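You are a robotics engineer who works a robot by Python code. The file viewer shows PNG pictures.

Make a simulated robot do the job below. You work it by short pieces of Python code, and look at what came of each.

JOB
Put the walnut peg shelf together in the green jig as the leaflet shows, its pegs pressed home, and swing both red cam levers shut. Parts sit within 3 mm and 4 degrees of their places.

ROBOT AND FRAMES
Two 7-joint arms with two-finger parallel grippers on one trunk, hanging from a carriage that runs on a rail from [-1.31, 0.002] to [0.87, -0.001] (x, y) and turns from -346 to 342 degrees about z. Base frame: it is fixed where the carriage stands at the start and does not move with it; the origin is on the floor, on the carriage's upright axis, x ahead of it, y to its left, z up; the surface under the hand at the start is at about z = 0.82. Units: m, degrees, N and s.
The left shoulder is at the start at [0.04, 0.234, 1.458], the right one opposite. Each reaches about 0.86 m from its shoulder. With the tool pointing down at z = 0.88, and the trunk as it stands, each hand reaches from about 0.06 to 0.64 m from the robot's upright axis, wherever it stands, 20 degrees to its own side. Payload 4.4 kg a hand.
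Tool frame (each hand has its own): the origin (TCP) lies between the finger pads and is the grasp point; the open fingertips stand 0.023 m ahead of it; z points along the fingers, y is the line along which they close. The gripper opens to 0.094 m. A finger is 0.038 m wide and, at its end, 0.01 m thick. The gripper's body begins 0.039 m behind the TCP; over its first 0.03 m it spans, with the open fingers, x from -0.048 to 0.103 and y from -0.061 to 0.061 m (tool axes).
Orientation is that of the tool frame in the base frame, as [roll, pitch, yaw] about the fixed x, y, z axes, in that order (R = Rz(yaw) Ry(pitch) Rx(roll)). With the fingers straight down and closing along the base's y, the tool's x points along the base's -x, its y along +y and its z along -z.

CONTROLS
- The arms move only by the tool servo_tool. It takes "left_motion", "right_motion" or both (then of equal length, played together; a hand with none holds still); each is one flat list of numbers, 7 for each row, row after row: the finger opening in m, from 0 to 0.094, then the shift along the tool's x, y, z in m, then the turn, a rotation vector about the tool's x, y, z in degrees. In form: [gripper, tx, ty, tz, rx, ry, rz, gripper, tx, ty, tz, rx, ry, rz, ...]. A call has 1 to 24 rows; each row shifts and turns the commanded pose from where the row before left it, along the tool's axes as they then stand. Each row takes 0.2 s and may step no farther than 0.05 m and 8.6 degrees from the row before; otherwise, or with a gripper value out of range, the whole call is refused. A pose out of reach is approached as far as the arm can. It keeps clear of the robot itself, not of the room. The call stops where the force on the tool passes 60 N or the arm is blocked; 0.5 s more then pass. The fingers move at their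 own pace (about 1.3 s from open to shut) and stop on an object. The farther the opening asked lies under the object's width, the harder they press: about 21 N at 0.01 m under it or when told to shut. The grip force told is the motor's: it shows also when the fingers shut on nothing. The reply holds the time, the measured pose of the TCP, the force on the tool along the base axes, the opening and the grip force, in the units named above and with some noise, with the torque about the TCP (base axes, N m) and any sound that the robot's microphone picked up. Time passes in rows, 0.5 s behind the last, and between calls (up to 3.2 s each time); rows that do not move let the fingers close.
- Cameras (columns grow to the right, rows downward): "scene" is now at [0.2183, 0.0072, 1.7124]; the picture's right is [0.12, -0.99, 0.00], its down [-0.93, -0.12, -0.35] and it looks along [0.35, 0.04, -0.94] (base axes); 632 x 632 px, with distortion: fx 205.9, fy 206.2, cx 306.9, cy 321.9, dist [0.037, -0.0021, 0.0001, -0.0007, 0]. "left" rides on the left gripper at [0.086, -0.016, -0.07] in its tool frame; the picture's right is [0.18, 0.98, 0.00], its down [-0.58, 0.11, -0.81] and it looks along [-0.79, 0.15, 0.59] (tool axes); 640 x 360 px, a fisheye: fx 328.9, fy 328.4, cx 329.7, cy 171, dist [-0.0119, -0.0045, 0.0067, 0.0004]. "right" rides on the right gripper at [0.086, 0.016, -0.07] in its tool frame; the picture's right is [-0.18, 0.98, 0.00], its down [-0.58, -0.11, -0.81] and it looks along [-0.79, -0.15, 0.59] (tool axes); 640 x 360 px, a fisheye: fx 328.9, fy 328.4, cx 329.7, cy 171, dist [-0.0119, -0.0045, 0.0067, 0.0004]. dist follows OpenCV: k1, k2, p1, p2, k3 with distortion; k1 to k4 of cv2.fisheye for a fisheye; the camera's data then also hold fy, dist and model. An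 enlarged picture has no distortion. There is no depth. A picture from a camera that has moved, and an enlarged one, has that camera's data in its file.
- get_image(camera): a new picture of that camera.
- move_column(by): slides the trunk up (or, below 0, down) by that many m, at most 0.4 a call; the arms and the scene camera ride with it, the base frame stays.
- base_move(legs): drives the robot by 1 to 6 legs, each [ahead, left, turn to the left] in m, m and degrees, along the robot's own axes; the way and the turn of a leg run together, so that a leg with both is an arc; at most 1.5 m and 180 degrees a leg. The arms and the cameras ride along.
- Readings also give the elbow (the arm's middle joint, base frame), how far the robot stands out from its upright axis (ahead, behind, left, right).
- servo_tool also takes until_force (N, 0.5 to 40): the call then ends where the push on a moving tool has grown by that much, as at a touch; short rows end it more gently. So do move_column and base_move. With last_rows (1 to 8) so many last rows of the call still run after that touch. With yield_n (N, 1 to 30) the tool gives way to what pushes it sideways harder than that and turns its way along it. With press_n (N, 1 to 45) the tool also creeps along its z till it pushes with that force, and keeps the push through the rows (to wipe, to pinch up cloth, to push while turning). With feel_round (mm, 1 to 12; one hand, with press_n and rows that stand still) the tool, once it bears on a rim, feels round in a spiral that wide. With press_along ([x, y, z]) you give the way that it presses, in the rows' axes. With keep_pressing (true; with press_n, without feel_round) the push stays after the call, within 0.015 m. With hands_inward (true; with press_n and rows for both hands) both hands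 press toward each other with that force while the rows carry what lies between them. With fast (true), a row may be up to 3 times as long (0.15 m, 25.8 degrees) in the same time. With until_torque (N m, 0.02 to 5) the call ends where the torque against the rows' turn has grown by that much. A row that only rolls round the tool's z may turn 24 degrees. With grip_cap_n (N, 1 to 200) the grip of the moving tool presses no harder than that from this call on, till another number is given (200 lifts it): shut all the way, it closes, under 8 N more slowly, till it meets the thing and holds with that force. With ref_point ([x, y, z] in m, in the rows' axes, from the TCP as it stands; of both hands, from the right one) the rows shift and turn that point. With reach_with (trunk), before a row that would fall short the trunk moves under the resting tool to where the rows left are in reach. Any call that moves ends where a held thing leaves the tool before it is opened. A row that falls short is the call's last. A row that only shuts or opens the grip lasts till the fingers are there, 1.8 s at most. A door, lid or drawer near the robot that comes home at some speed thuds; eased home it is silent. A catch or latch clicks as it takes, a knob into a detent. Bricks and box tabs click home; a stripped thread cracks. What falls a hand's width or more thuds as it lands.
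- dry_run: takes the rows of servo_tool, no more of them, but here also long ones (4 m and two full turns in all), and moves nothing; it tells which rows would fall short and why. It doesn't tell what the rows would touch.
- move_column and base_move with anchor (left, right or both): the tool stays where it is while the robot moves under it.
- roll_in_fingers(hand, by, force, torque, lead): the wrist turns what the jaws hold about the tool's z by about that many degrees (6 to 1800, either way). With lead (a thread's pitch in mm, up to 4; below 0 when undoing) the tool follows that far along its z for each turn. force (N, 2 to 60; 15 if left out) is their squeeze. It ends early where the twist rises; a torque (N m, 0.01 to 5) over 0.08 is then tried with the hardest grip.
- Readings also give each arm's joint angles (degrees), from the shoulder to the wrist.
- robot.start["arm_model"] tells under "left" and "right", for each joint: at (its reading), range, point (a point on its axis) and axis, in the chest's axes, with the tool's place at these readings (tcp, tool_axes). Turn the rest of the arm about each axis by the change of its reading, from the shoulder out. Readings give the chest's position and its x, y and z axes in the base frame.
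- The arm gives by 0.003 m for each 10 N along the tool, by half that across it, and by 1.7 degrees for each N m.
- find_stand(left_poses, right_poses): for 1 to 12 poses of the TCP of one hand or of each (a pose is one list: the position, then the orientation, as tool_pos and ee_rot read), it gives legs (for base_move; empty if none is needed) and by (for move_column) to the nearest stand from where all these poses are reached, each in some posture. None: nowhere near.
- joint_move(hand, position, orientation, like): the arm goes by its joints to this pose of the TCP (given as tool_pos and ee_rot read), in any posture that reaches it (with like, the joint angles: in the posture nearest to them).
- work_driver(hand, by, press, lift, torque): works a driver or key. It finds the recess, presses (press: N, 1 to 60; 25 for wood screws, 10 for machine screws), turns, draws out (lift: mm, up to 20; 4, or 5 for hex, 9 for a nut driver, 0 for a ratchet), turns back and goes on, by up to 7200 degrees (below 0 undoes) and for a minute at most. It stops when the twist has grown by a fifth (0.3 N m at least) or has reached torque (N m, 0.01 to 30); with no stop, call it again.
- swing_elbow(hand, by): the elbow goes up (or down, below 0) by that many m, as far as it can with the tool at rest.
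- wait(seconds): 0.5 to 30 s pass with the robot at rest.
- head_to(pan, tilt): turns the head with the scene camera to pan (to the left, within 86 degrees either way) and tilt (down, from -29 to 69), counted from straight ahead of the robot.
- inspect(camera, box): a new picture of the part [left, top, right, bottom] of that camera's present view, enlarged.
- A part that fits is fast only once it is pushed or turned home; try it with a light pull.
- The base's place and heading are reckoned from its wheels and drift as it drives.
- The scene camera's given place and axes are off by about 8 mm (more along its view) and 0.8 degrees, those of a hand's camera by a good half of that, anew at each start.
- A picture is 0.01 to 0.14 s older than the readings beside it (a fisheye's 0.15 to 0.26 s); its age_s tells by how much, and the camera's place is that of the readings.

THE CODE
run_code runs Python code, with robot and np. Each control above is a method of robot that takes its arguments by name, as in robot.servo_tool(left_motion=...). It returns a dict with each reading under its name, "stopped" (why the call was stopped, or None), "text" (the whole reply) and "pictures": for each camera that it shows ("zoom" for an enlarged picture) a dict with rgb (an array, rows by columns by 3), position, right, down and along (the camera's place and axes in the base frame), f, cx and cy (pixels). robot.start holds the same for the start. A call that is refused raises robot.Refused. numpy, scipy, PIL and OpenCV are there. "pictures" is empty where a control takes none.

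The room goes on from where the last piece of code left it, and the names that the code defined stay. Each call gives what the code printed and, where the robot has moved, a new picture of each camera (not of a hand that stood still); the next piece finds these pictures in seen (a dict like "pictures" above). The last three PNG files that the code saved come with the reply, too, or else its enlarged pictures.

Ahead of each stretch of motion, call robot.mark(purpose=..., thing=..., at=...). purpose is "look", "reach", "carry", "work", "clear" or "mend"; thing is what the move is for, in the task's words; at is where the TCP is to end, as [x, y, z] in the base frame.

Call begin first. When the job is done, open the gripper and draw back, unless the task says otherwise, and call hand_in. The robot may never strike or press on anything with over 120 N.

Request:
begin()

```text
The code runs in /workdir/runs/start0.
time: 0.0
left_tool_pos: [0.4557, 0.1617, 1.1841]
left_ee_rot: [-180.0, 0.0, 180.0]
left_force: [-0.1, 0.4, 0.1]
left_ft_torque: [-0.03, -0.01, -0.04]
left_width: 0.0939
left_finger_force: 0.0
left_joint angles: [43.4, 32.2, -48.7, 113.7, 57.2, -113.4, 60.2]
left_elbow: [0.2831, 0.4174, 1.2351]
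right_tool_pos: [0.5786, -0.2506, 1.1705]
right_ee_rot: [180.0, 0.0, -180.0]
right_force: [-0.7, 0.2, 0.8]
right_ft_torque: [0.0, -0.01, 0.0]
right_width: 0.0942
right_finger_force: 0.1
right_joint angles: [42.2, 23.0, -27.3, 86.7, 38.7, -115.1, 26.2]
right_elbow: [0.2974, -0.3684, 1.2157]
trunk travel left (down, up): [-0.595, 0.175]
robot x, y, heading: [0.0008, -0.0002, -0.1]
stands out: [0.632, 0.094, 0.494, 0.447]
chest position: [-0.0007, -0.0004, 1.4586]
chest axes: [[1.0, 0.0, 0.0], [0.0, 1.0, 0.0], [0.0, 0.0, 1.0]]
head pan, tilt: [7.1, 69.4]
at 0 s; pictures: scene, right, left
```

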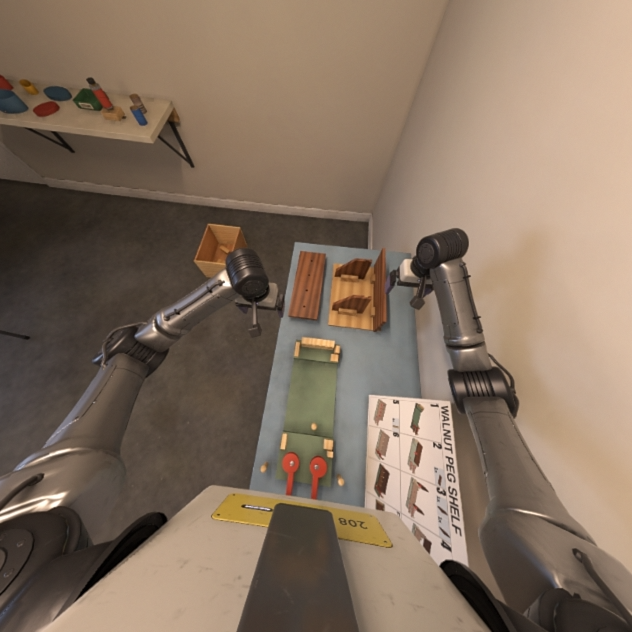

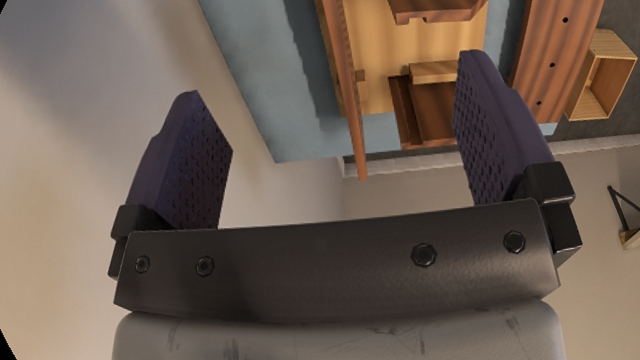

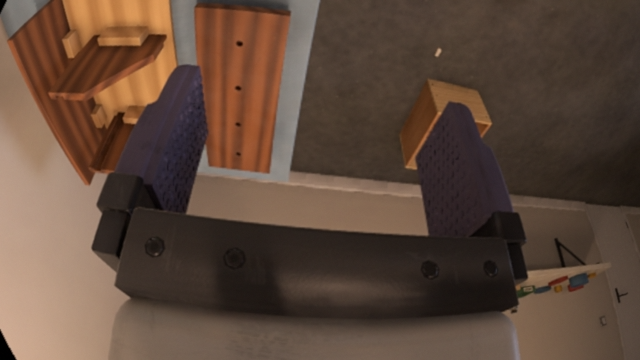

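```python
from PIL import Image
import os
print(os.getcwd())
def save(p,name): Image.fromarray(p['rgb']).save(name)
r=robot.inspect(camera='scene',box=[355,385,475,505]); save(r['pictures']['zoom'],'a.png'); print(r['text'])
r=robot.inspect(camera='scene',box=[355,460,475,580]); save(r['pictures']['zoom'],'b.png')
r=robot.inspect(camera='scene',box=[280,235,400,355]); save(r['pictures']['zoom'],'c.png')
print({k:v for k,v in r['pictures']['zoom'].items() if k!='rgb'})
print(robot.start.keys())
print(robot.start['arm_model'])
```

```text
/workdir/runs/start0
5.39 times; it has an f, cx and cy of its own
{'position': array([0.2183, 0.0072, 1.7124]), 'right': array([ 0.1229, -0.9924,  0.    ]), 'down': array([-0.9289, -0.1151, -0.3519]), 'along': array([ 0.3493,  0.0433, -0.936 ]), 'f': 1090.6, 'cx': 142.1, 'cy': 456.8, 'age_s': 0.034}
dict_keys(['stopped', 'text', 'time', 'left_tool_pos', 'left_ee_rot', 'left_force', 'left_ft_torque', 'left_width', 'left_finger_force', 'left_joint angles', 'left_elbow', 'right_tool_pos', 'right_ee_rot', 'right_force', 'right_ft_torque', 'right_width', 'right_finger_force', 'right_joint angles', 'right_elbow', 'trunk travel left (down, up)', 'robot x, y, heading', 'stands out', 'chest position', 'chest axes', 'head pan, tilt', 'pictures', 'arm_model'])
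{'left': {'at': [43.44, 32.18, -48.73, 113.75, 57.23, -113.37, 60.23], 'range': [[-66.0, 170.0], [-23.0, 147.0], [-147.0, 147.0], [2.0, 144.0], [-164.0, 164.0], [-115.0, 115.0], [-172.0, 172.0]], 'point': [[0.04, 0.1614, 0.0], [0.04, 0.2344, 0.0], [0.1054, 0.2942, -0.069], [0.2815, 0.4139, -0.225], [0.3552, 0.3381, -0.1993], [0.4561, 0.1618, -0.1115], [0.4561, 0.1618, -0.1665]], 'axis': [[0.0, -1.0, 0.0], [0.7261, 0.0, 0.6876], [-0.582, -0.5325, 0.6145], [-0.3042, -0.5582, -0.7719], [-0.4559, 0.7968, -0.3966], [-0.868, -0.4966, 0.0], [0.0, 0.0, 1.0]], 'slides': [False, False, False, False, False, False, False], 'tcp': [0.4561, 0.1618, -0.2735], 'tool_axes': [[-1.0, -0.0001, 0.0], [-0.0001, 1.0, 0.0], [0.0, 0.0, -1.0]]}, 'right': {'at': [42.23, 23.02, -27.34, 86.71, 38.67, -115.1, 26.18], 'range': [[-66.0, 170.0], [-23.0, 147.0], [-147.0, 147.0], [2.0, 144.0], [-164.0, 164.0], [-115.0, 115.0], [-172.0, 172.0]], 'point': [[0.04, -0.1614, 0.0], [0.04, -0.2343, 0.0], [0.1095, -0.2783, -0.0765], [0.296, -0.3676, -0.2407], [0.3986, -0.3389, -0.2186], [0.5784, -0.2505, -0.1247], [0.5784, -0.2505, -0.1797]], 'axis': [[0.0, -1.0, 0.0], [-0.7405, 0.0, -0.6721], [0.6185, -0.3911, -0.6815], [0.1066, -0.8176, 0.5659], [0.8127, 0.3995, 0.4242], [0.4412, -0.8974, 0.0], [0.0, 0.0, -1.0]], 'slides': [False, False, False, False, False, False, False], 'tcp': [0.5784, -0.2505, -0.2867], 'tool_axes': [[-1.0, 0.0001, 0.0], [0.0001, 1.0, 0.0], [0.0, 0.0, -1.0]]}}
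at 0 s; pictures: a.png, b.png, c.png
```

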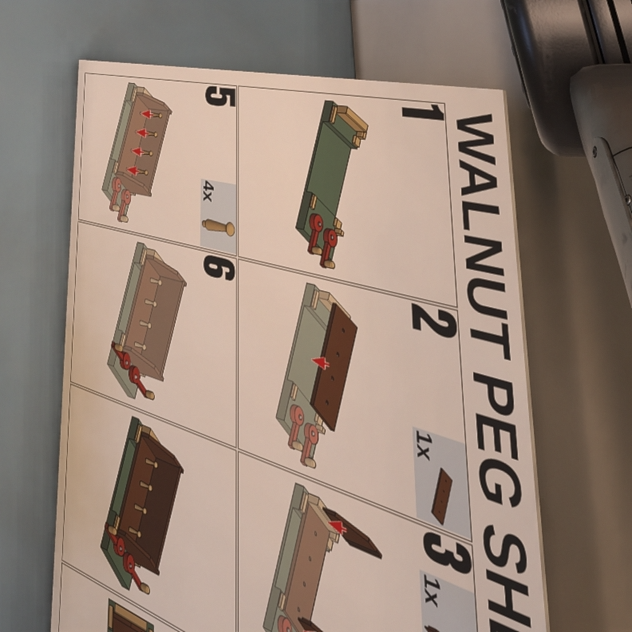

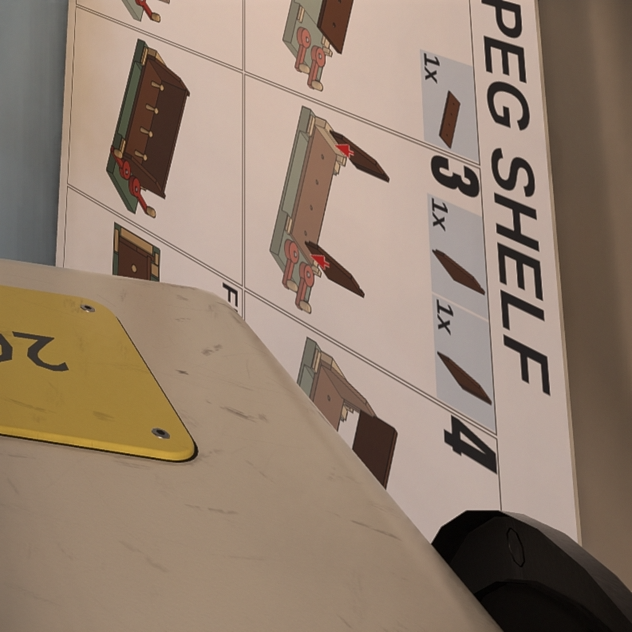

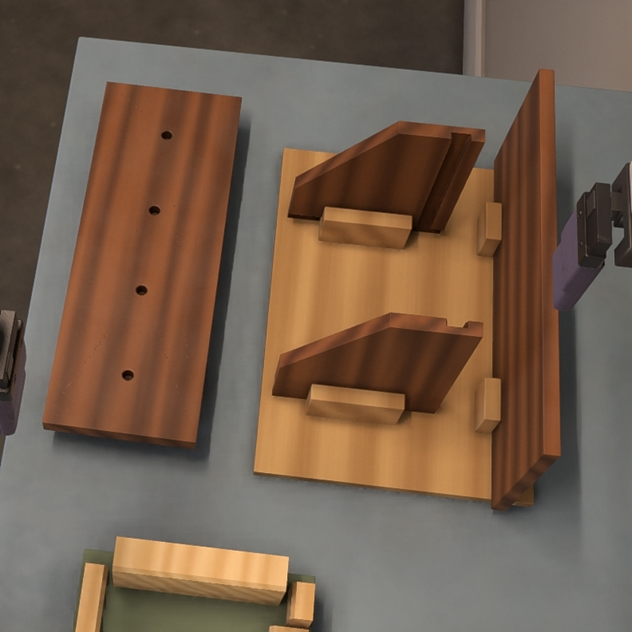

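```python
def zoom(box,cam='scene'):
    r=robot.inspect(camera=cam,box=list(box)); return r['pictures']['zoom']
def rot(p,k=1): return np.ascontiguousarray(np.rot90(p['rgb'],k))
ims=[]
for b in [[400,398,440,438],[398,435,440,477],[397,472,445,520],[363,393,403,433],[363,425,403,465],[363,460,403,500]]:
    ims.append(rot(zoom(b)))
Image.fromarray(np.vstack([np.hstack(ims[:3]),np.hstack(ims[3:])])).save('a.png')
z1=zoom([255,410,355,510]); save(z1,'b.png')
z2=zoom([270,325,370,425]); save(z2,'c.png')
```

```text
at 0 s; pictures: a.png, b.png, c.png
```

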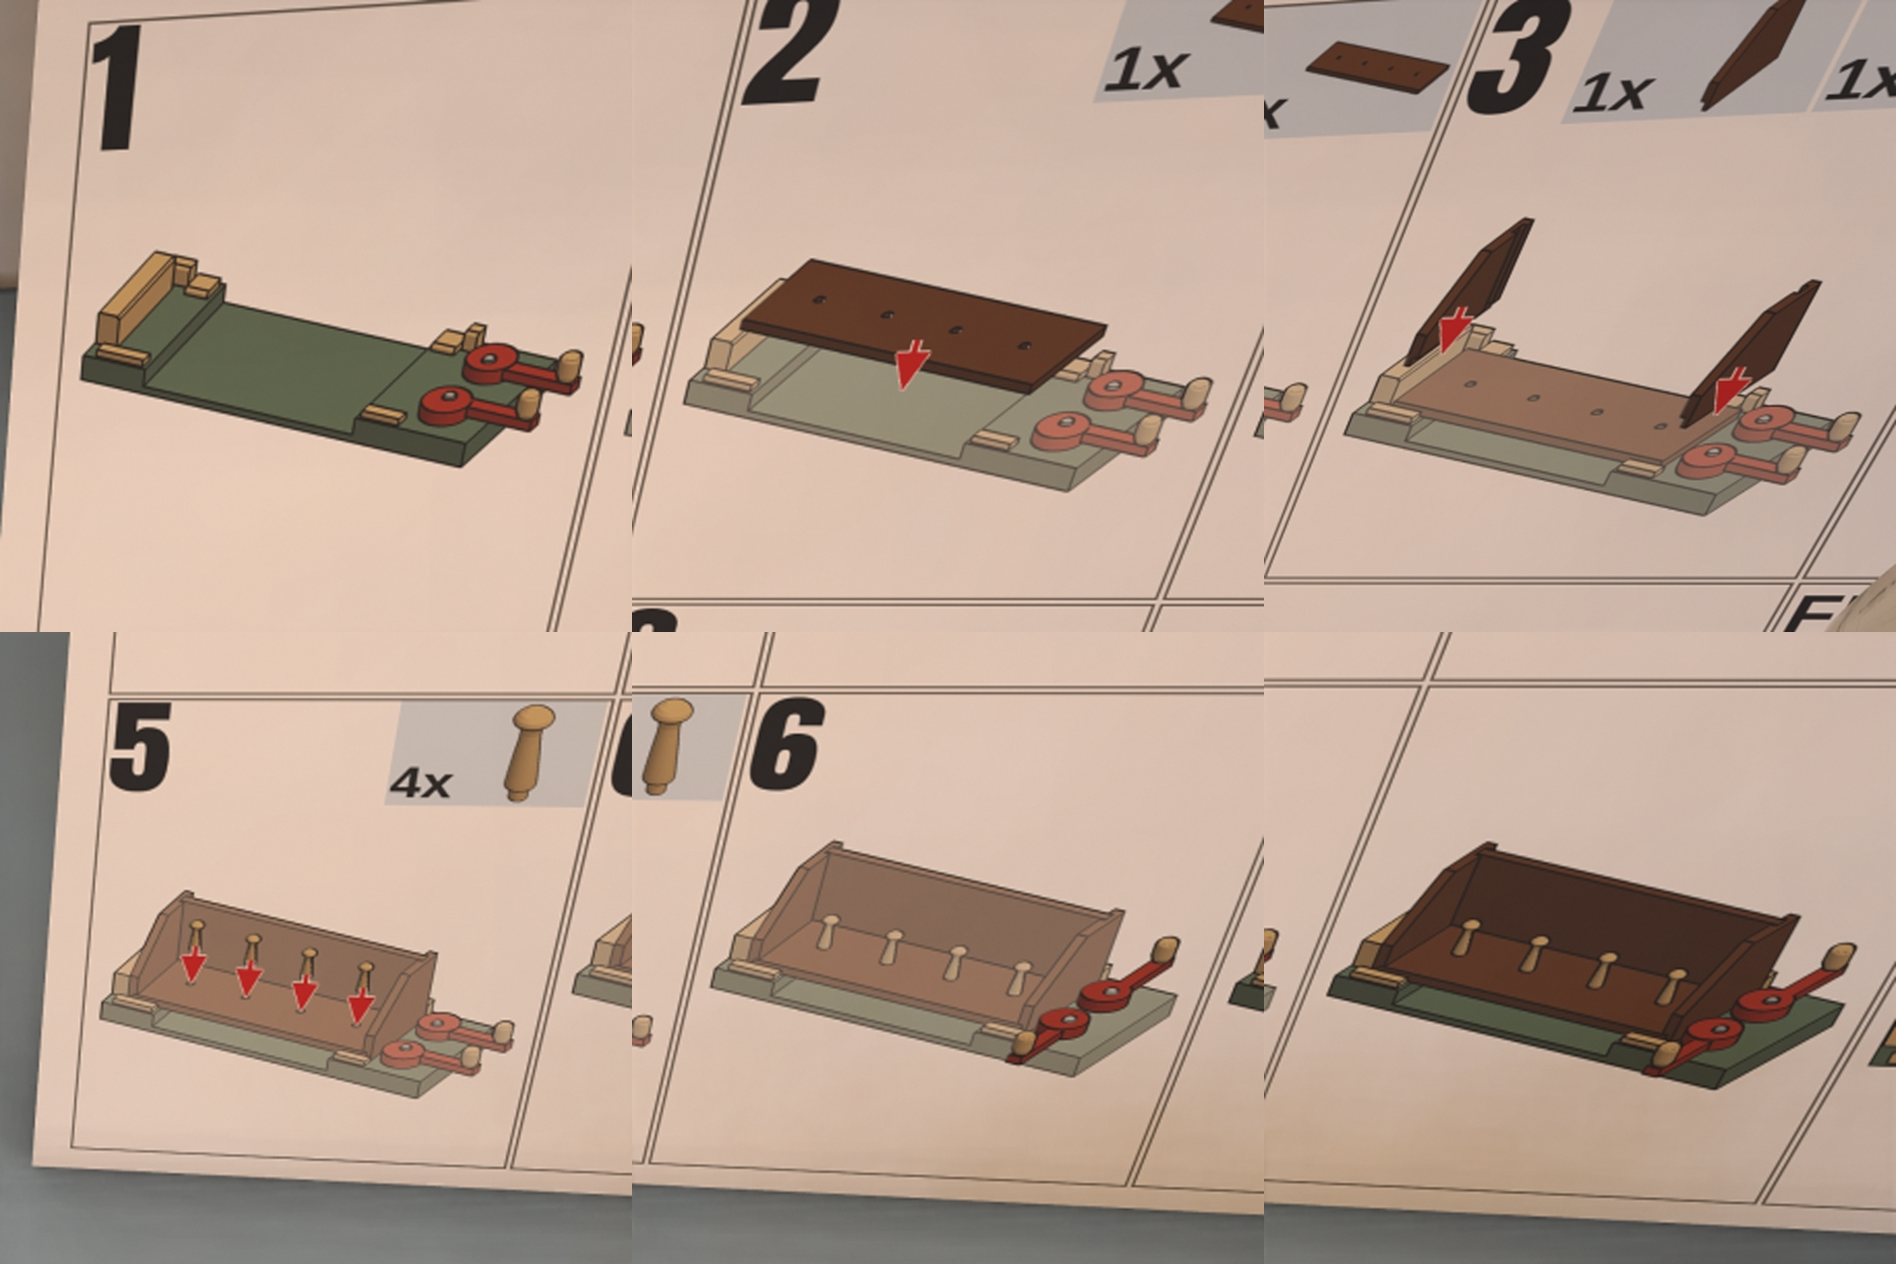

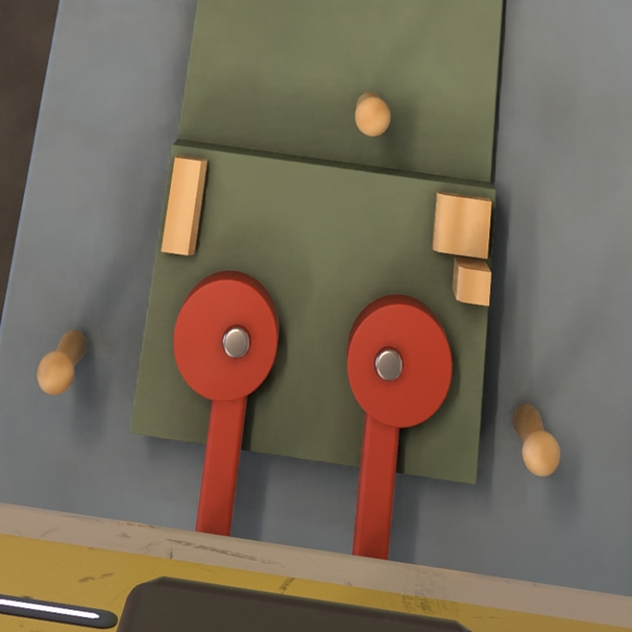

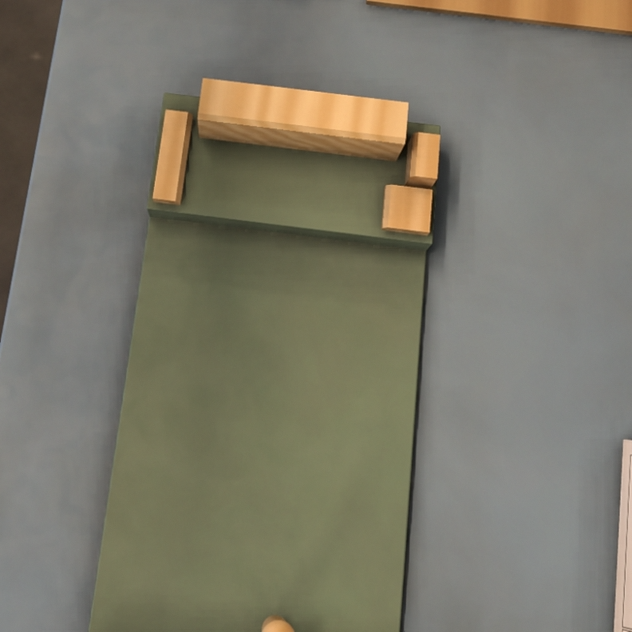

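```python
import cv2
from scipy.spatial.transform import Rotation as Rot
S0=robot.start['pictures']
for k,p in S0.items(): print(k,{a:b for a,b in p.items() if a!='rgb'})
def ray(p,u,v):
    fx=p['f']; fy=p.get('fy',fx)
    K=np.array([[fx,0,p['cx']],[0,fy,p['cy']],[0,0,1.]])
    pt=np.array([[[u,v]]],float)
    if p.get('dist') is None: x,y=(u-p['cx'])/fx,(v-p['cy'])/fy
    elif 'fish' in str(p.get('model')): x,y=cv2.fisheye.undistortPoints(pt,K,np.array(p['dist'],float)).ravel()
    else: x,y=cv2.undistortPointsIter(pt,K,np.array(p['dist'],float),None,None,(3,100,1e-9)).ravel()
    d=x*np.array(p['right'])+y*np.array(p['down'])+np.array(p['along'])
    return np.array(p['position'],float),d/np.linalg.norm(d)
def onz(p,u,v,z):
    o,d=ray(p,u,v); return o+d*(z-o[2])/d[2]
def proj(p,P):
    P=np.atleast_2d(np.array(P,float))-np.array(p['position'])
    c=np.stack([P@np.array(p['right']),P@np.array(p['down']),P@np.array(p['along'])],1)
    fx=p['f']; fy=p.get('fy',fx)
    K=np.array([[fx,0,p['cx']],[0,fy,p['cy']],[0,0,1.]])
    if p.get('dist') is None: return np.stack([c[:,0]/c[:,2]*fx+p['cx'],c[:,1]/c[:,2]*fy+p['cy']],1)
    if 'fish' in str(p.get('model')):
        r=np.hypot(c[:,0],c[:,1]); th=np.arctan2(r,c[:,2]); k=p['dist']
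        td=th*(1+k[0]*th**2+k[1]*th**4+k[2]*th**6+k[3]*th**8)
        return np.stack([td*c[:,0]/np.maximum(r,1e-12)*fx+p['cx'],td*c[:,1]/np.maximum(r,1e-12)*fy+p['cy']],1)
    return cv2.projectPoints(c.reshape(-1,1,3),np.zeros(3),np.zeros(3),K,np.array(p['dist'],float))[0].reshape(-1,2)
def tri(obs):
    A=np.zeros((3,3));b=np.zeros(3);rs=[]
    for p,u,v in obs:
        o,d=ray(p,u,v);M=np.eye(3)-np.outer(d,d);A+=M;b+=M@o;rs.append((o,M))
    X=np.linalg.solve(A,b); return X,[round(float(np.linalg.norm(M@(X-o)))*1000,1) for o,M in rs]
np.set_printoptions(precision=4,suppress=True)
z3=zoom([280,235,400,355])
for n,p,u,v,z in [('pegjig',z1,372,116,0.88),('pegL',z1,55,373,.87),('pegR',z1,540,454,.87),('camL',z1,236,342,.86),('camR',z1,388,364,.86),('jigc',z1,131,432,.845),('jigc',z1,476,484,.845),('jigfar',z2,164,94,.845),('jigfar',z2,441,125,.845),
 ('board',z3,107,83,.835),('board',z3,241,97,.835),('board',z3,196,443,.835),('board',z3,43,425,.835),('table',z3,79,37,.82),('rack',z3,254,472,.83)]:
    print(n,onz(p,u,v,z))
ims=[zoom(b)['rgb'] for b in [[302,414,326,438],[252,455,276,479],[328,468,352,492]]]
Image.fromarray(np.hstack(ims)).save('a.png')
save(zoom([0,0,320,200],'left'),'b.png')
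save(zoom([300,0,620,200],'right'),'c.png')
```

```text
scene {'position': array([0.2183, 0.0072, 1.7124]), 'right': array([ 0.1229, -0.9924,  0.    ]), 'down': array([-0.9289, -0.1151, -0.3519]), 'along': array([ 0.3493,  0.0433, -0.936 ]), 'f': 205.9, 'cx': 306.9, 'cy': 321.9, 'fy': 206.2, 'dist': array([ 0.037 , -0.0021,  0.0001, -0.0007,  0.    ]), 'model': 'radial', 'age_s': 0.034}
right {'position': array([ 0.4923, -0.2343,  1.2408]), 'right': array([1.850e-01, 9.828e-01, 3.000e-04]), 'down': array([ 0.5816, -0.1096,  0.8061]), 'along': array([ 0.7922, -0.1489, -0.5918]), 'f': 328.9, 'cx': 329.7, 'cy': 171.0, 'fy': 328.4, 'dist': array([-0.0119, -0.0045,  0.0067,  0.0004]), 'model': 'fisheye', 'age_s': 0.244}
left {'position': array([0.3687, 0.1451, 1.2539]), 'right': array([-1.843e-01,  9.829e-01, -9.000e-04]), 'down': array([0.5812, 0.1098, 0.8063]), 'along': array([ 0.7926,  0.1481, -0.5914]), 'f': 328.9, 'cx': 329.7, 'cy': 171.0, 'fy': 328.4, 'dist': array([-0.0119, -0.0045,  0.0067,  0.0004]), 'model': 'fisheye', 'age_s': 0.232}
pegjig [ 0.1332 -0.0289  0.88  ]
pegL [-0.0135  0.1275  0.87  ]
pegR [-0.0176 -0.1361  0.87  ]
camL [0.0104 0.0324 0.86  ]
camR [ 0.0104 -0.0521  0.86  ]
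jigc [-0.0422  0.0841  0.845 ]
jigc [-0.0425 -0.1067  0.845 ]
jigfar [0.4551 0.0846 0.845 ]
jigfar [ 0.4567 -0.1061  0.845 ]
board [0.9325 0.1306 0.835 ]
board [ 0.932  -0.0021  0.835 ]
board [0.5641 0.0032 0.835 ]
board [0.5644 0.1369 0.835 ]
table [0.9983 0.1689 0.82  ]
rack [ 0.5456 -0.0492  0.83  ]
at 0 s; pictures: a.png, b.png, c.png
```

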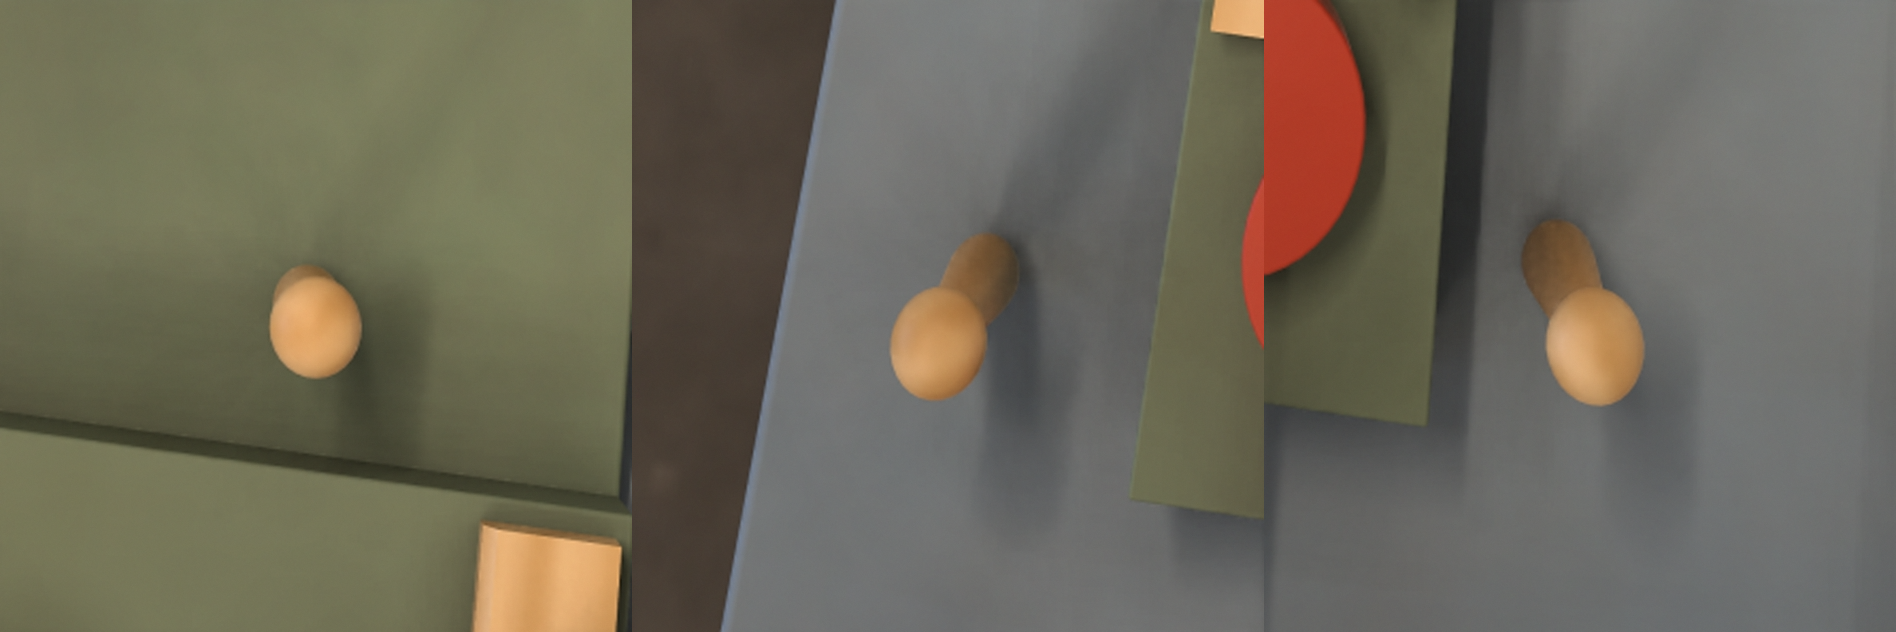

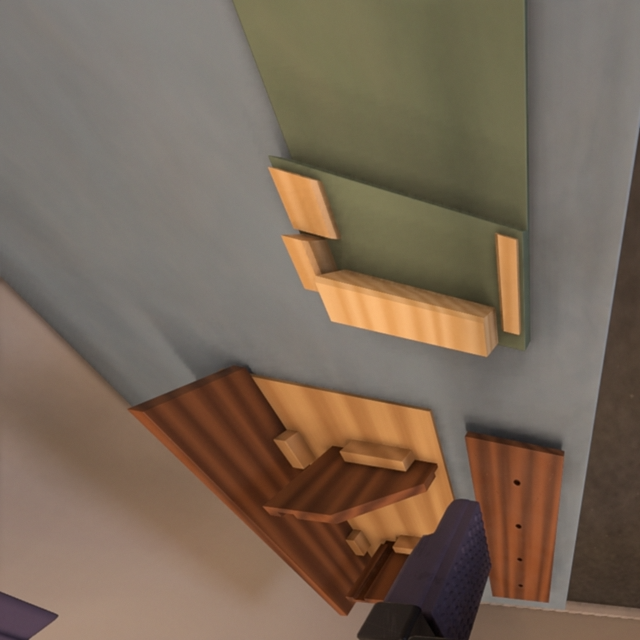

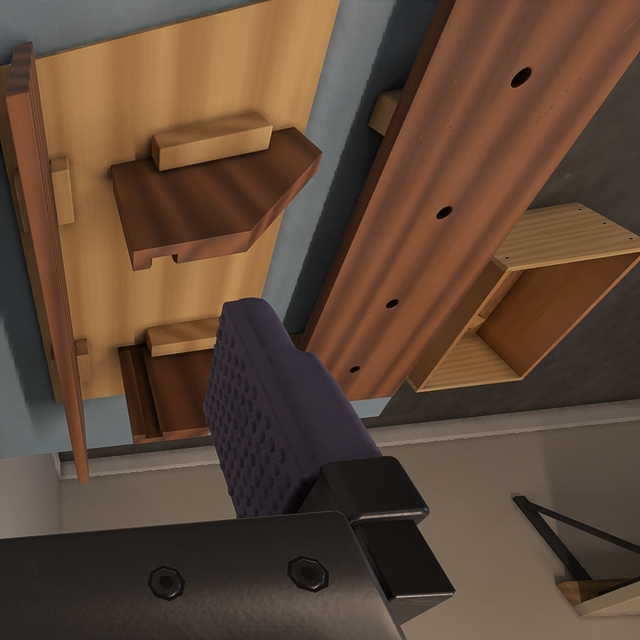

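```python
L0=zoom([0,0,320,200],'left'); R0=zoom([300,0,620,200],'right')
A={'board':zoom([280,245,360,325]),'rack':zoom([320,245,410,335]),'far':zoom([285,325,350,390]),'near':zoom([270,420,350,500])}
print('hole1',tri([(z3,127.5,375.5),(L0,516.5,482.5),(R0,521,76.5)]))
print('hole2',tri([(z3,141.5,290),(L0,519,526.5),(R0,444,212)]))
print('hole3',tri([(z3,154,210),(L0,520.5,559),(R0,391.5,303)]))
print('hole4',tri([(z3,166.5,135),(L0,521.5,585),(R0,354.5,368.5)]))
print('b near R',tri([(z3,196,442),(L0,466.5,436)]))
print('b near L',tri([(z3,43,424),(L0,564.5,455)]))
print('jig far L',tri([(z2,164,94),(L0,527,350)]))
print('jig step L',tri([(z2,148,209),(L0,525,232)]))
print('jig step R',tri([(z2,433,238),(L0,269,156)]))
print('stop far L',tri([(z2,203,79),(L0,488,357)]))
print('shelf top near',tri([(z3,544,456),(L0,137,407),(R0,27,93)]))
print('wall',onz(S0['scene'],371,222,0), 'table right', onz(S0['scene'],420,395,.82),onz(S0['scene'],412,256,.82))
save(A['board'],'a.png');save(A['rack'],'b.png');save(A['far'],'c.png')
```

```text
hole1 (array([0.6133, 0.0666, 0.8681]), [7.5, 4.8, 2.9])
hole2 (array([0.6966, 0.0654, 0.8673]), [6.8, 4.2, 3.0])
hole3 (array([0.7801, 0.0642, 0.8653]), [6.0, 3.1, 3.4])
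hole4 (array([0.8628, 0.0625, 0.8649]), [5.5, 2.5, 3.6])
b near R (array([0.5572, 0.005 , 0.8701]), [5.8, 5.8])
b near L (array([0.5454, 0.1306, 0.8974]), [5.1, 5.1])
jig far L (array([0.4594, 0.0831, 0.855 ]), [6.8, 6.8])
jig step L (array([0.3829, 0.082 , 0.8339]), [6.3, 6.3])
jig step R (array([ 0.3825, -0.1061,  0.8557]), [5.3, 5.3])
stop far L (array([0.4572, 0.0553, 0.9115]), [7.1, 7.1])
shelf top near (array([ 0.5435, -0.2524,  0.9591]), [6.4, 3.7, 2.8])
wall [ 2.0753 -0.4553  0.    ] table right [ 0.2952 -0.4433  0.82  ] [ 0.9807 -0.4484  0.82  ]
at 0 s; pictures: a.png, b.png, c.png
```

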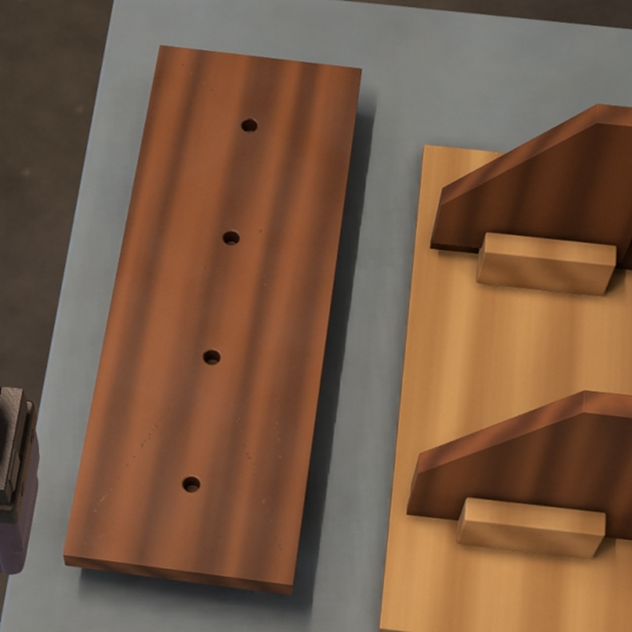

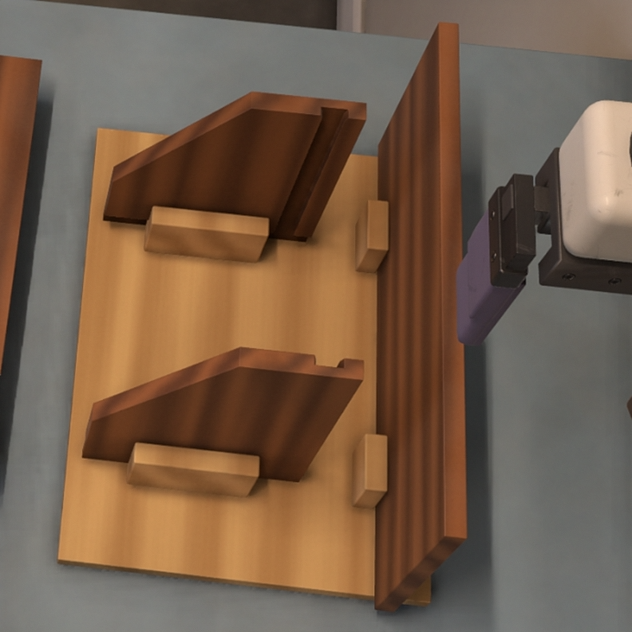

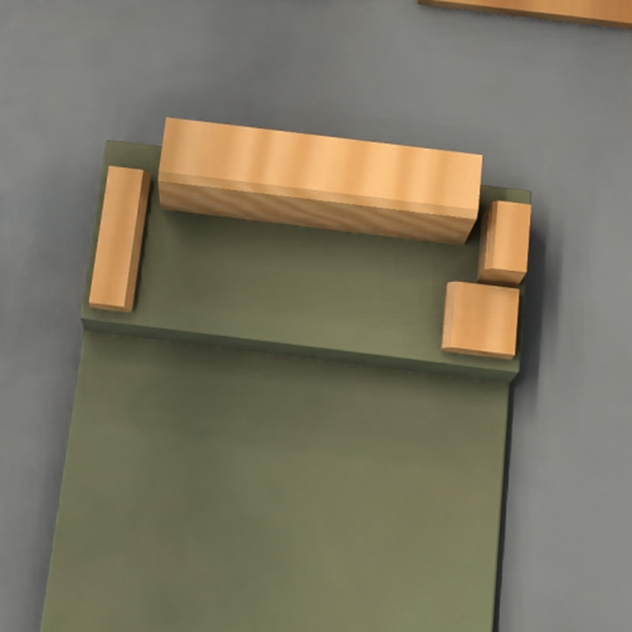

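```python
W1=zoom([350,190,410,250]); W2=zoom([310,130,390,210],'right')
save(W1,'a.png'); save(W2,'b.png')
r=robot.dry_run(right_motion=[0.09,0.15,0.22,0.28,0,0,0]); print(r)
print(robot.find_stand(left_poses=[[0.135,-0.03,0.88,180,0,180]]))
```

```text
{'stopped': None, 'text': 'every row is in reach', 'every row is in reach': '', 'pictures': {}}
{'stopped': None, 'text': 'legs: []\nby: 0.0', 'legs': [], 'by': 0.0, 'pictures': {}}
at 0 s; pictures: scene, a.png, b.png
```

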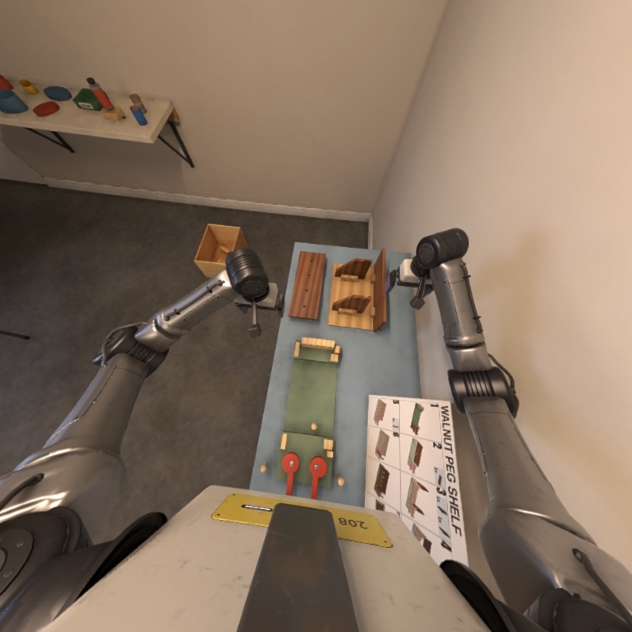

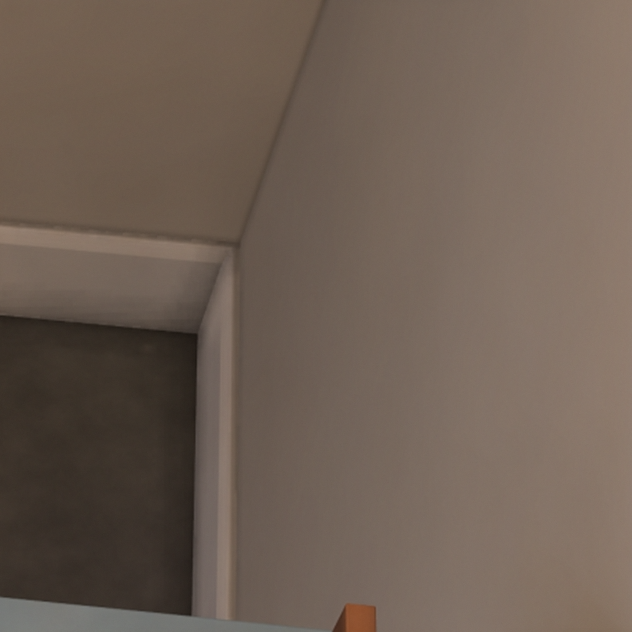

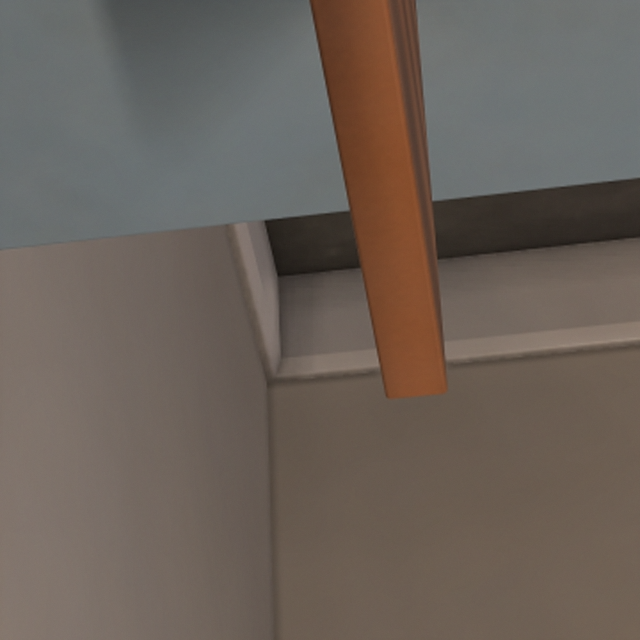

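```python
print(onz(W1,197,334,0),onz(W2,278,276,0),onz(W1,240,245,0.12),onz(W2,269,382,0.12))
robot.mark(purpose='reach',thing='peg standing in the jig',at=[0.135,-0.03,0.89])
r=robot.base_move(legs=[[-0.33,0,0]]); print(r['text'])
```

```text
[ 2.0715 -0.4294  0.    ] [ 2.0978 -0.4418  0.    ] [ 2.0591 -0.4378  0.12  ] [ 2.0821 -0.4501  0.12  ]
time: 2.5
left_tool_pos: [0.1224, 0.1633, 1.1837]
left_ee_rot: [-180.0, 0.0, -179.9]
left_force: [0.2, -0.1, 0.4]
left_ft_torque: [0.02, -0.02, 0.05]
left_width: 0.0939
left_finger_force: 0.1
left_joint angles: [43.4, 32.2, -48.7, 113.7, 57.2, -113.4, 60.2]
left_elbow: [-0.0552, 0.4175, 1.2314]
right_tool_pos: [0.2455, -0.2492, 1.1712]
right_ee_rot: [180.0, 0.0, -179.9]
right_force: [0.3, -0.4, 0.1]
right_ft_torque: [0.02, -0.02, -0.03]
right_width: 0.0942
right_finger_force: 0.0
right_joint angles: [42.2, 23.0, -27.3, 86.7, 38.7, -115.1, 26.2]
right_elbow: [-0.0376, -0.3666, 1.2163]
trunk travel left (down, up): [-0.595, 0.175]
robot x, y, heading: [-0.3339, -0.0022, 0.0]
stands out: [0.632, 0.094, 0.494, 0.447]
chest position: [-0.3333, 0.0005, 1.4584]
chest axes: [[1.0, 0.0015, 0.0], [-0.0015, 1.0, -0.0002], [0.0, 0.0002, 1.0]]
head pan, tilt: [7.1, 69.4]
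at 2 s; pictures: scene, right, left
```

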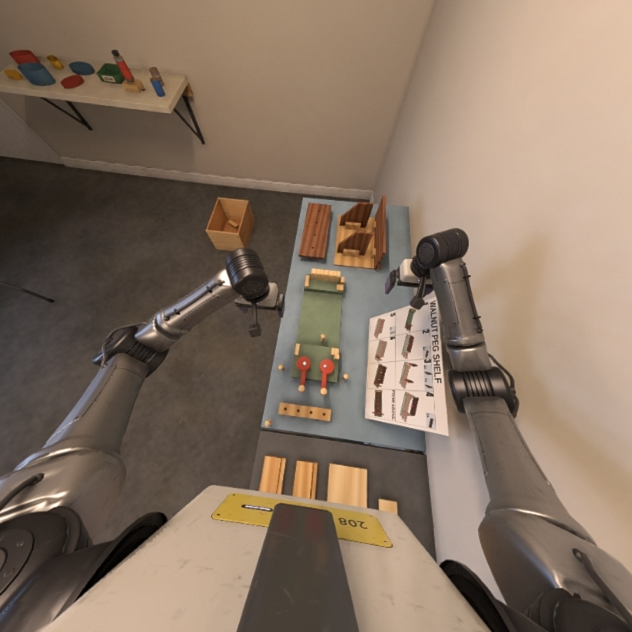

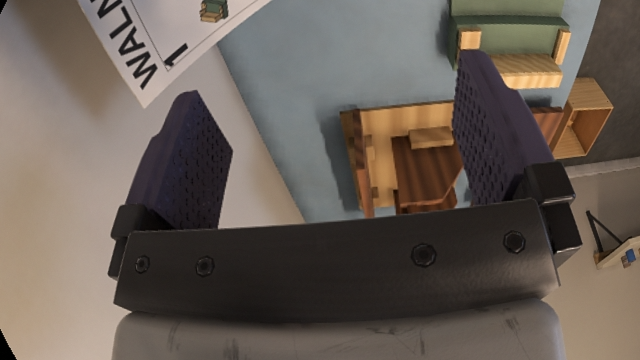

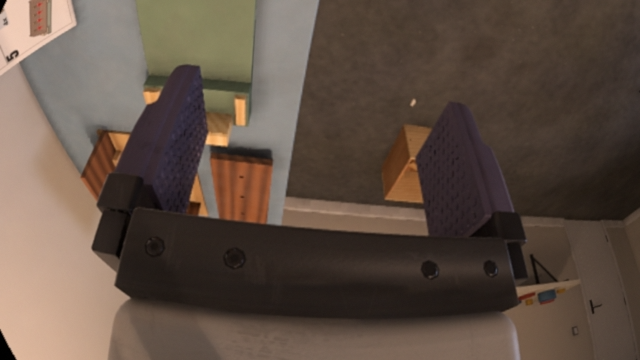

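```python
S1=dict(seen)
B={'pegs':zoom([255,345,355,445]),'jig':zoom([275,262,365,352]),'rack':zoom([295,185,395,285]),'near':zoom([288,325,352,389]),'block':zoom([260,380,340,460])}
save(B['pegs'],'a.png')
ims=[]
for b in [[392,385,434,427],[360,383,402,425],[388,355,426,393],[362,358,400,396]]:
    ims.append(rot(zoom(b)))
Image.fromarray(np.vstack([np.hstack(ims[:2]),np.hstack(ims[2:])])).save('b.png')
Image.fromarray(np.vstack([np.hstack([B['jig']['rgb'],B['rack']['rgb']]),np.hstack([B['near']['rgb'],B['block']['rgb']])])).save('c.png')
```

```text
at 2 s; pictures: a.png, b.png, c.png
```

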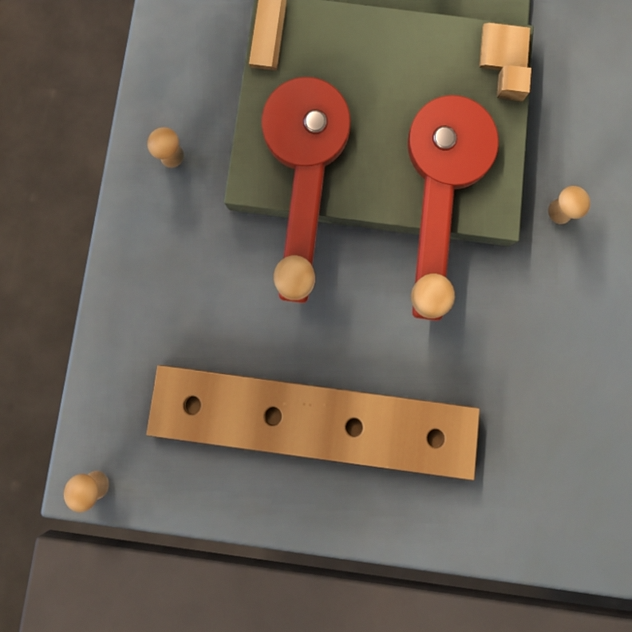

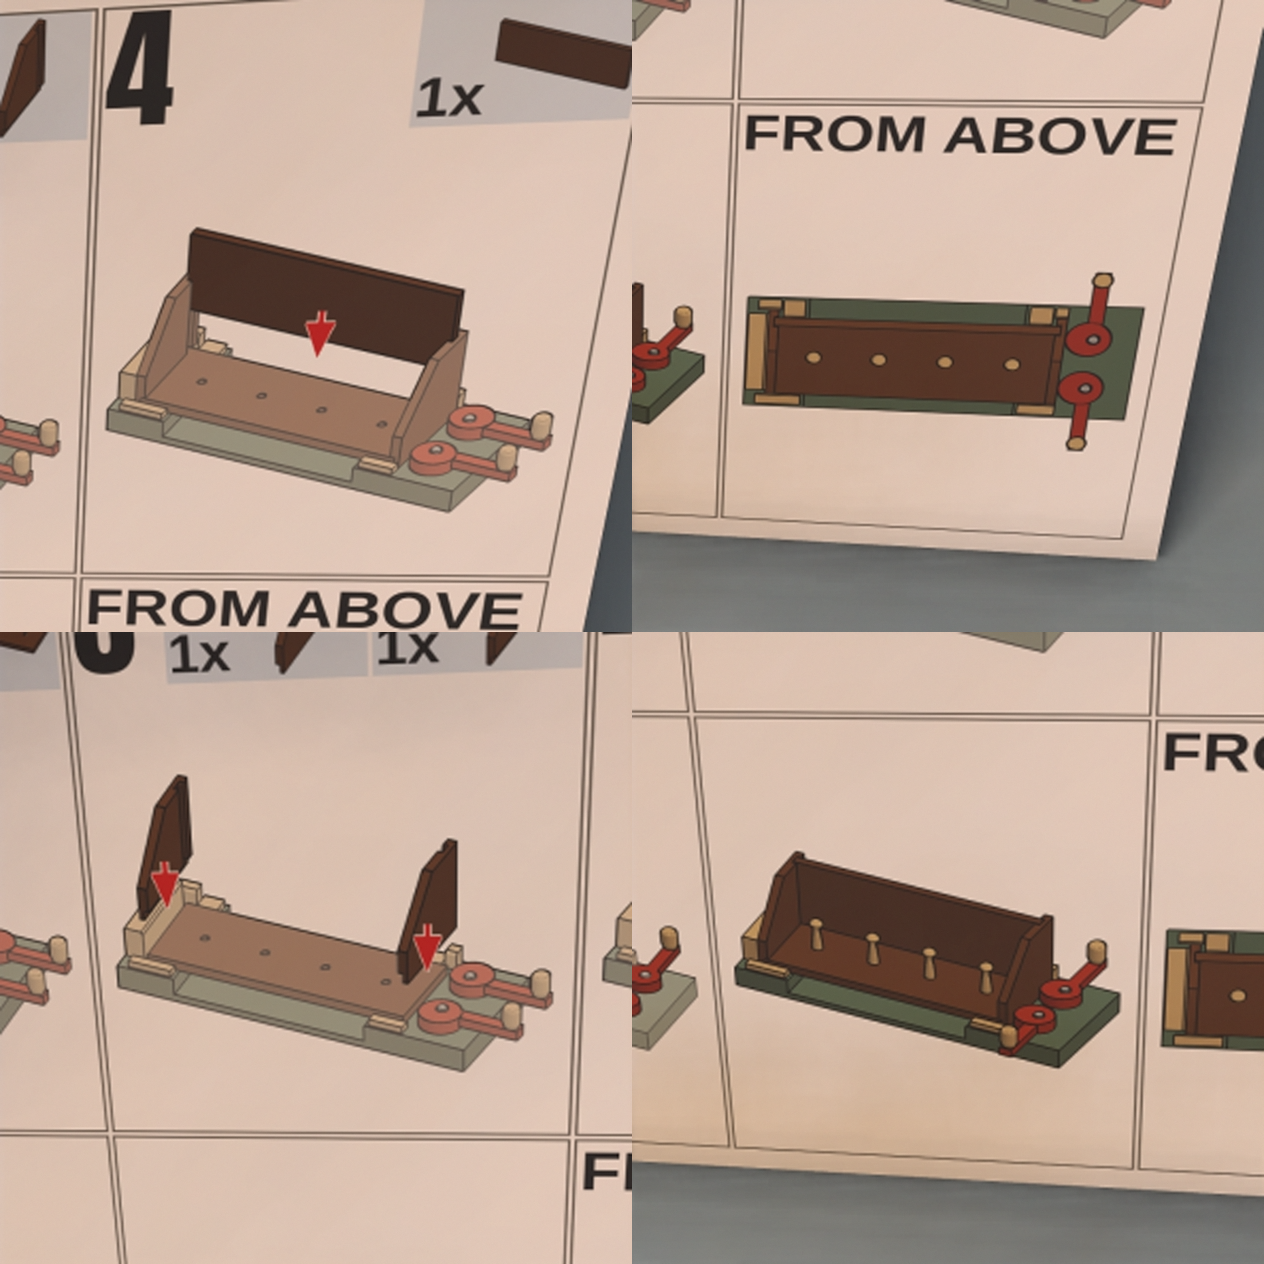

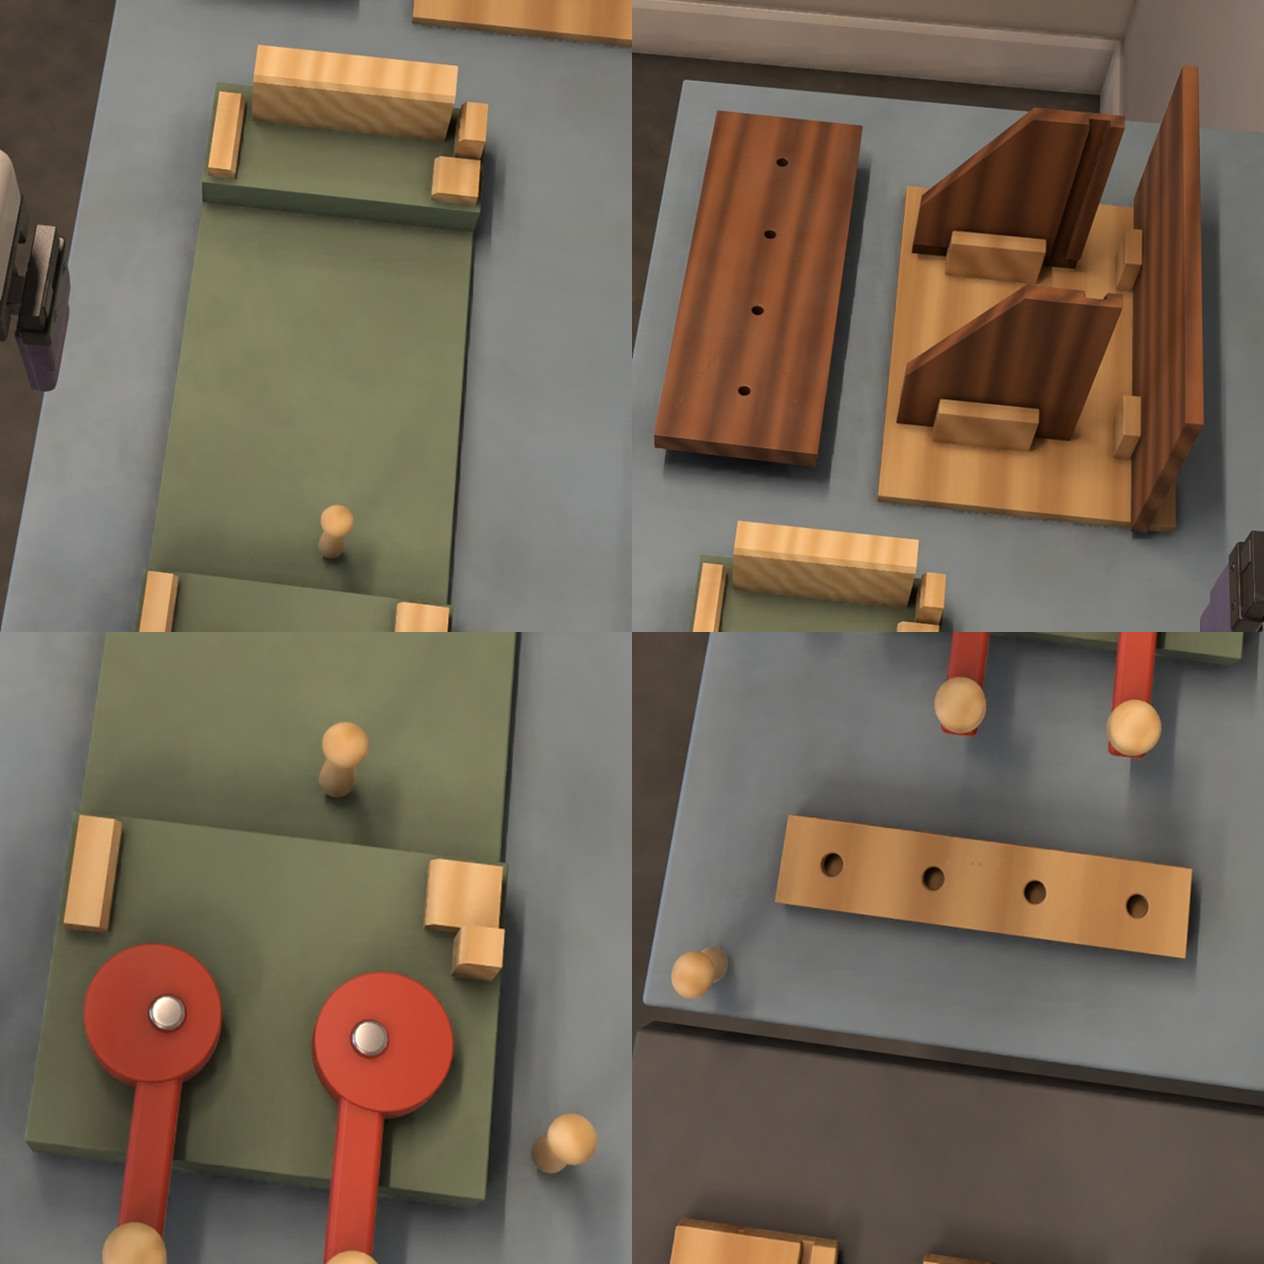

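```python
g1=zoom([225,270,305,350]); g2=zoom([375,245,445,315])
Image.fromarray(np.hstack([g1['rgb'],g2['rgb']])).save('a.png')
L1=zoom([60,0,320,100],'left'); R1=zoom([400,0,620,60],'right')
save(L1,'b.png'); save(R1,'c.png')
for p in (L1,R1): print({a:b for a,b in p.items() if a!='rgb'})
for i in range(3):
    r=robot.get_image(camera='left'); print(r['text'], r['pictures']['left']['position'],r['pictures']['left']['along'])
```

```text
{'position': array([0.0344, 0.1469, 1.2534]), 'right': array([-0.1867,  0.9824,  0.0006]), 'down': array([0.582 , 0.1101, 0.8057]), 'along': array([ 0.7915,  0.1507, -0.5923]), 'f': 520.3, 'cx': 655.4, 'cy': 585.2, 'age_s': 0.253}
{'position': array([ 0.1588, -0.2331,  1.2414]), 'right': array([0.1836, 0.983 , 0.    ]), 'down': array([ 0.5822, -0.1087,  0.8058]), 'along': array([ 0.7921, -0.148 , -0.5922]), 'f': 523.9, 'cx': -118.8, 'cy': 637.4, 'age_s': 0.232}
taken [0.0344 0.1469 1.2534] [ 0.7915  0.1507 -0.5923]
taken [0.0344 0.1469 1.2534] [ 0.7915  0.1507 -0.5923]
taken [0.0344 0.1469 1.2534] [ 0.7915  0.1507 -0.5923]
at 2 s; pictures: a.png, b.png, c.png
```

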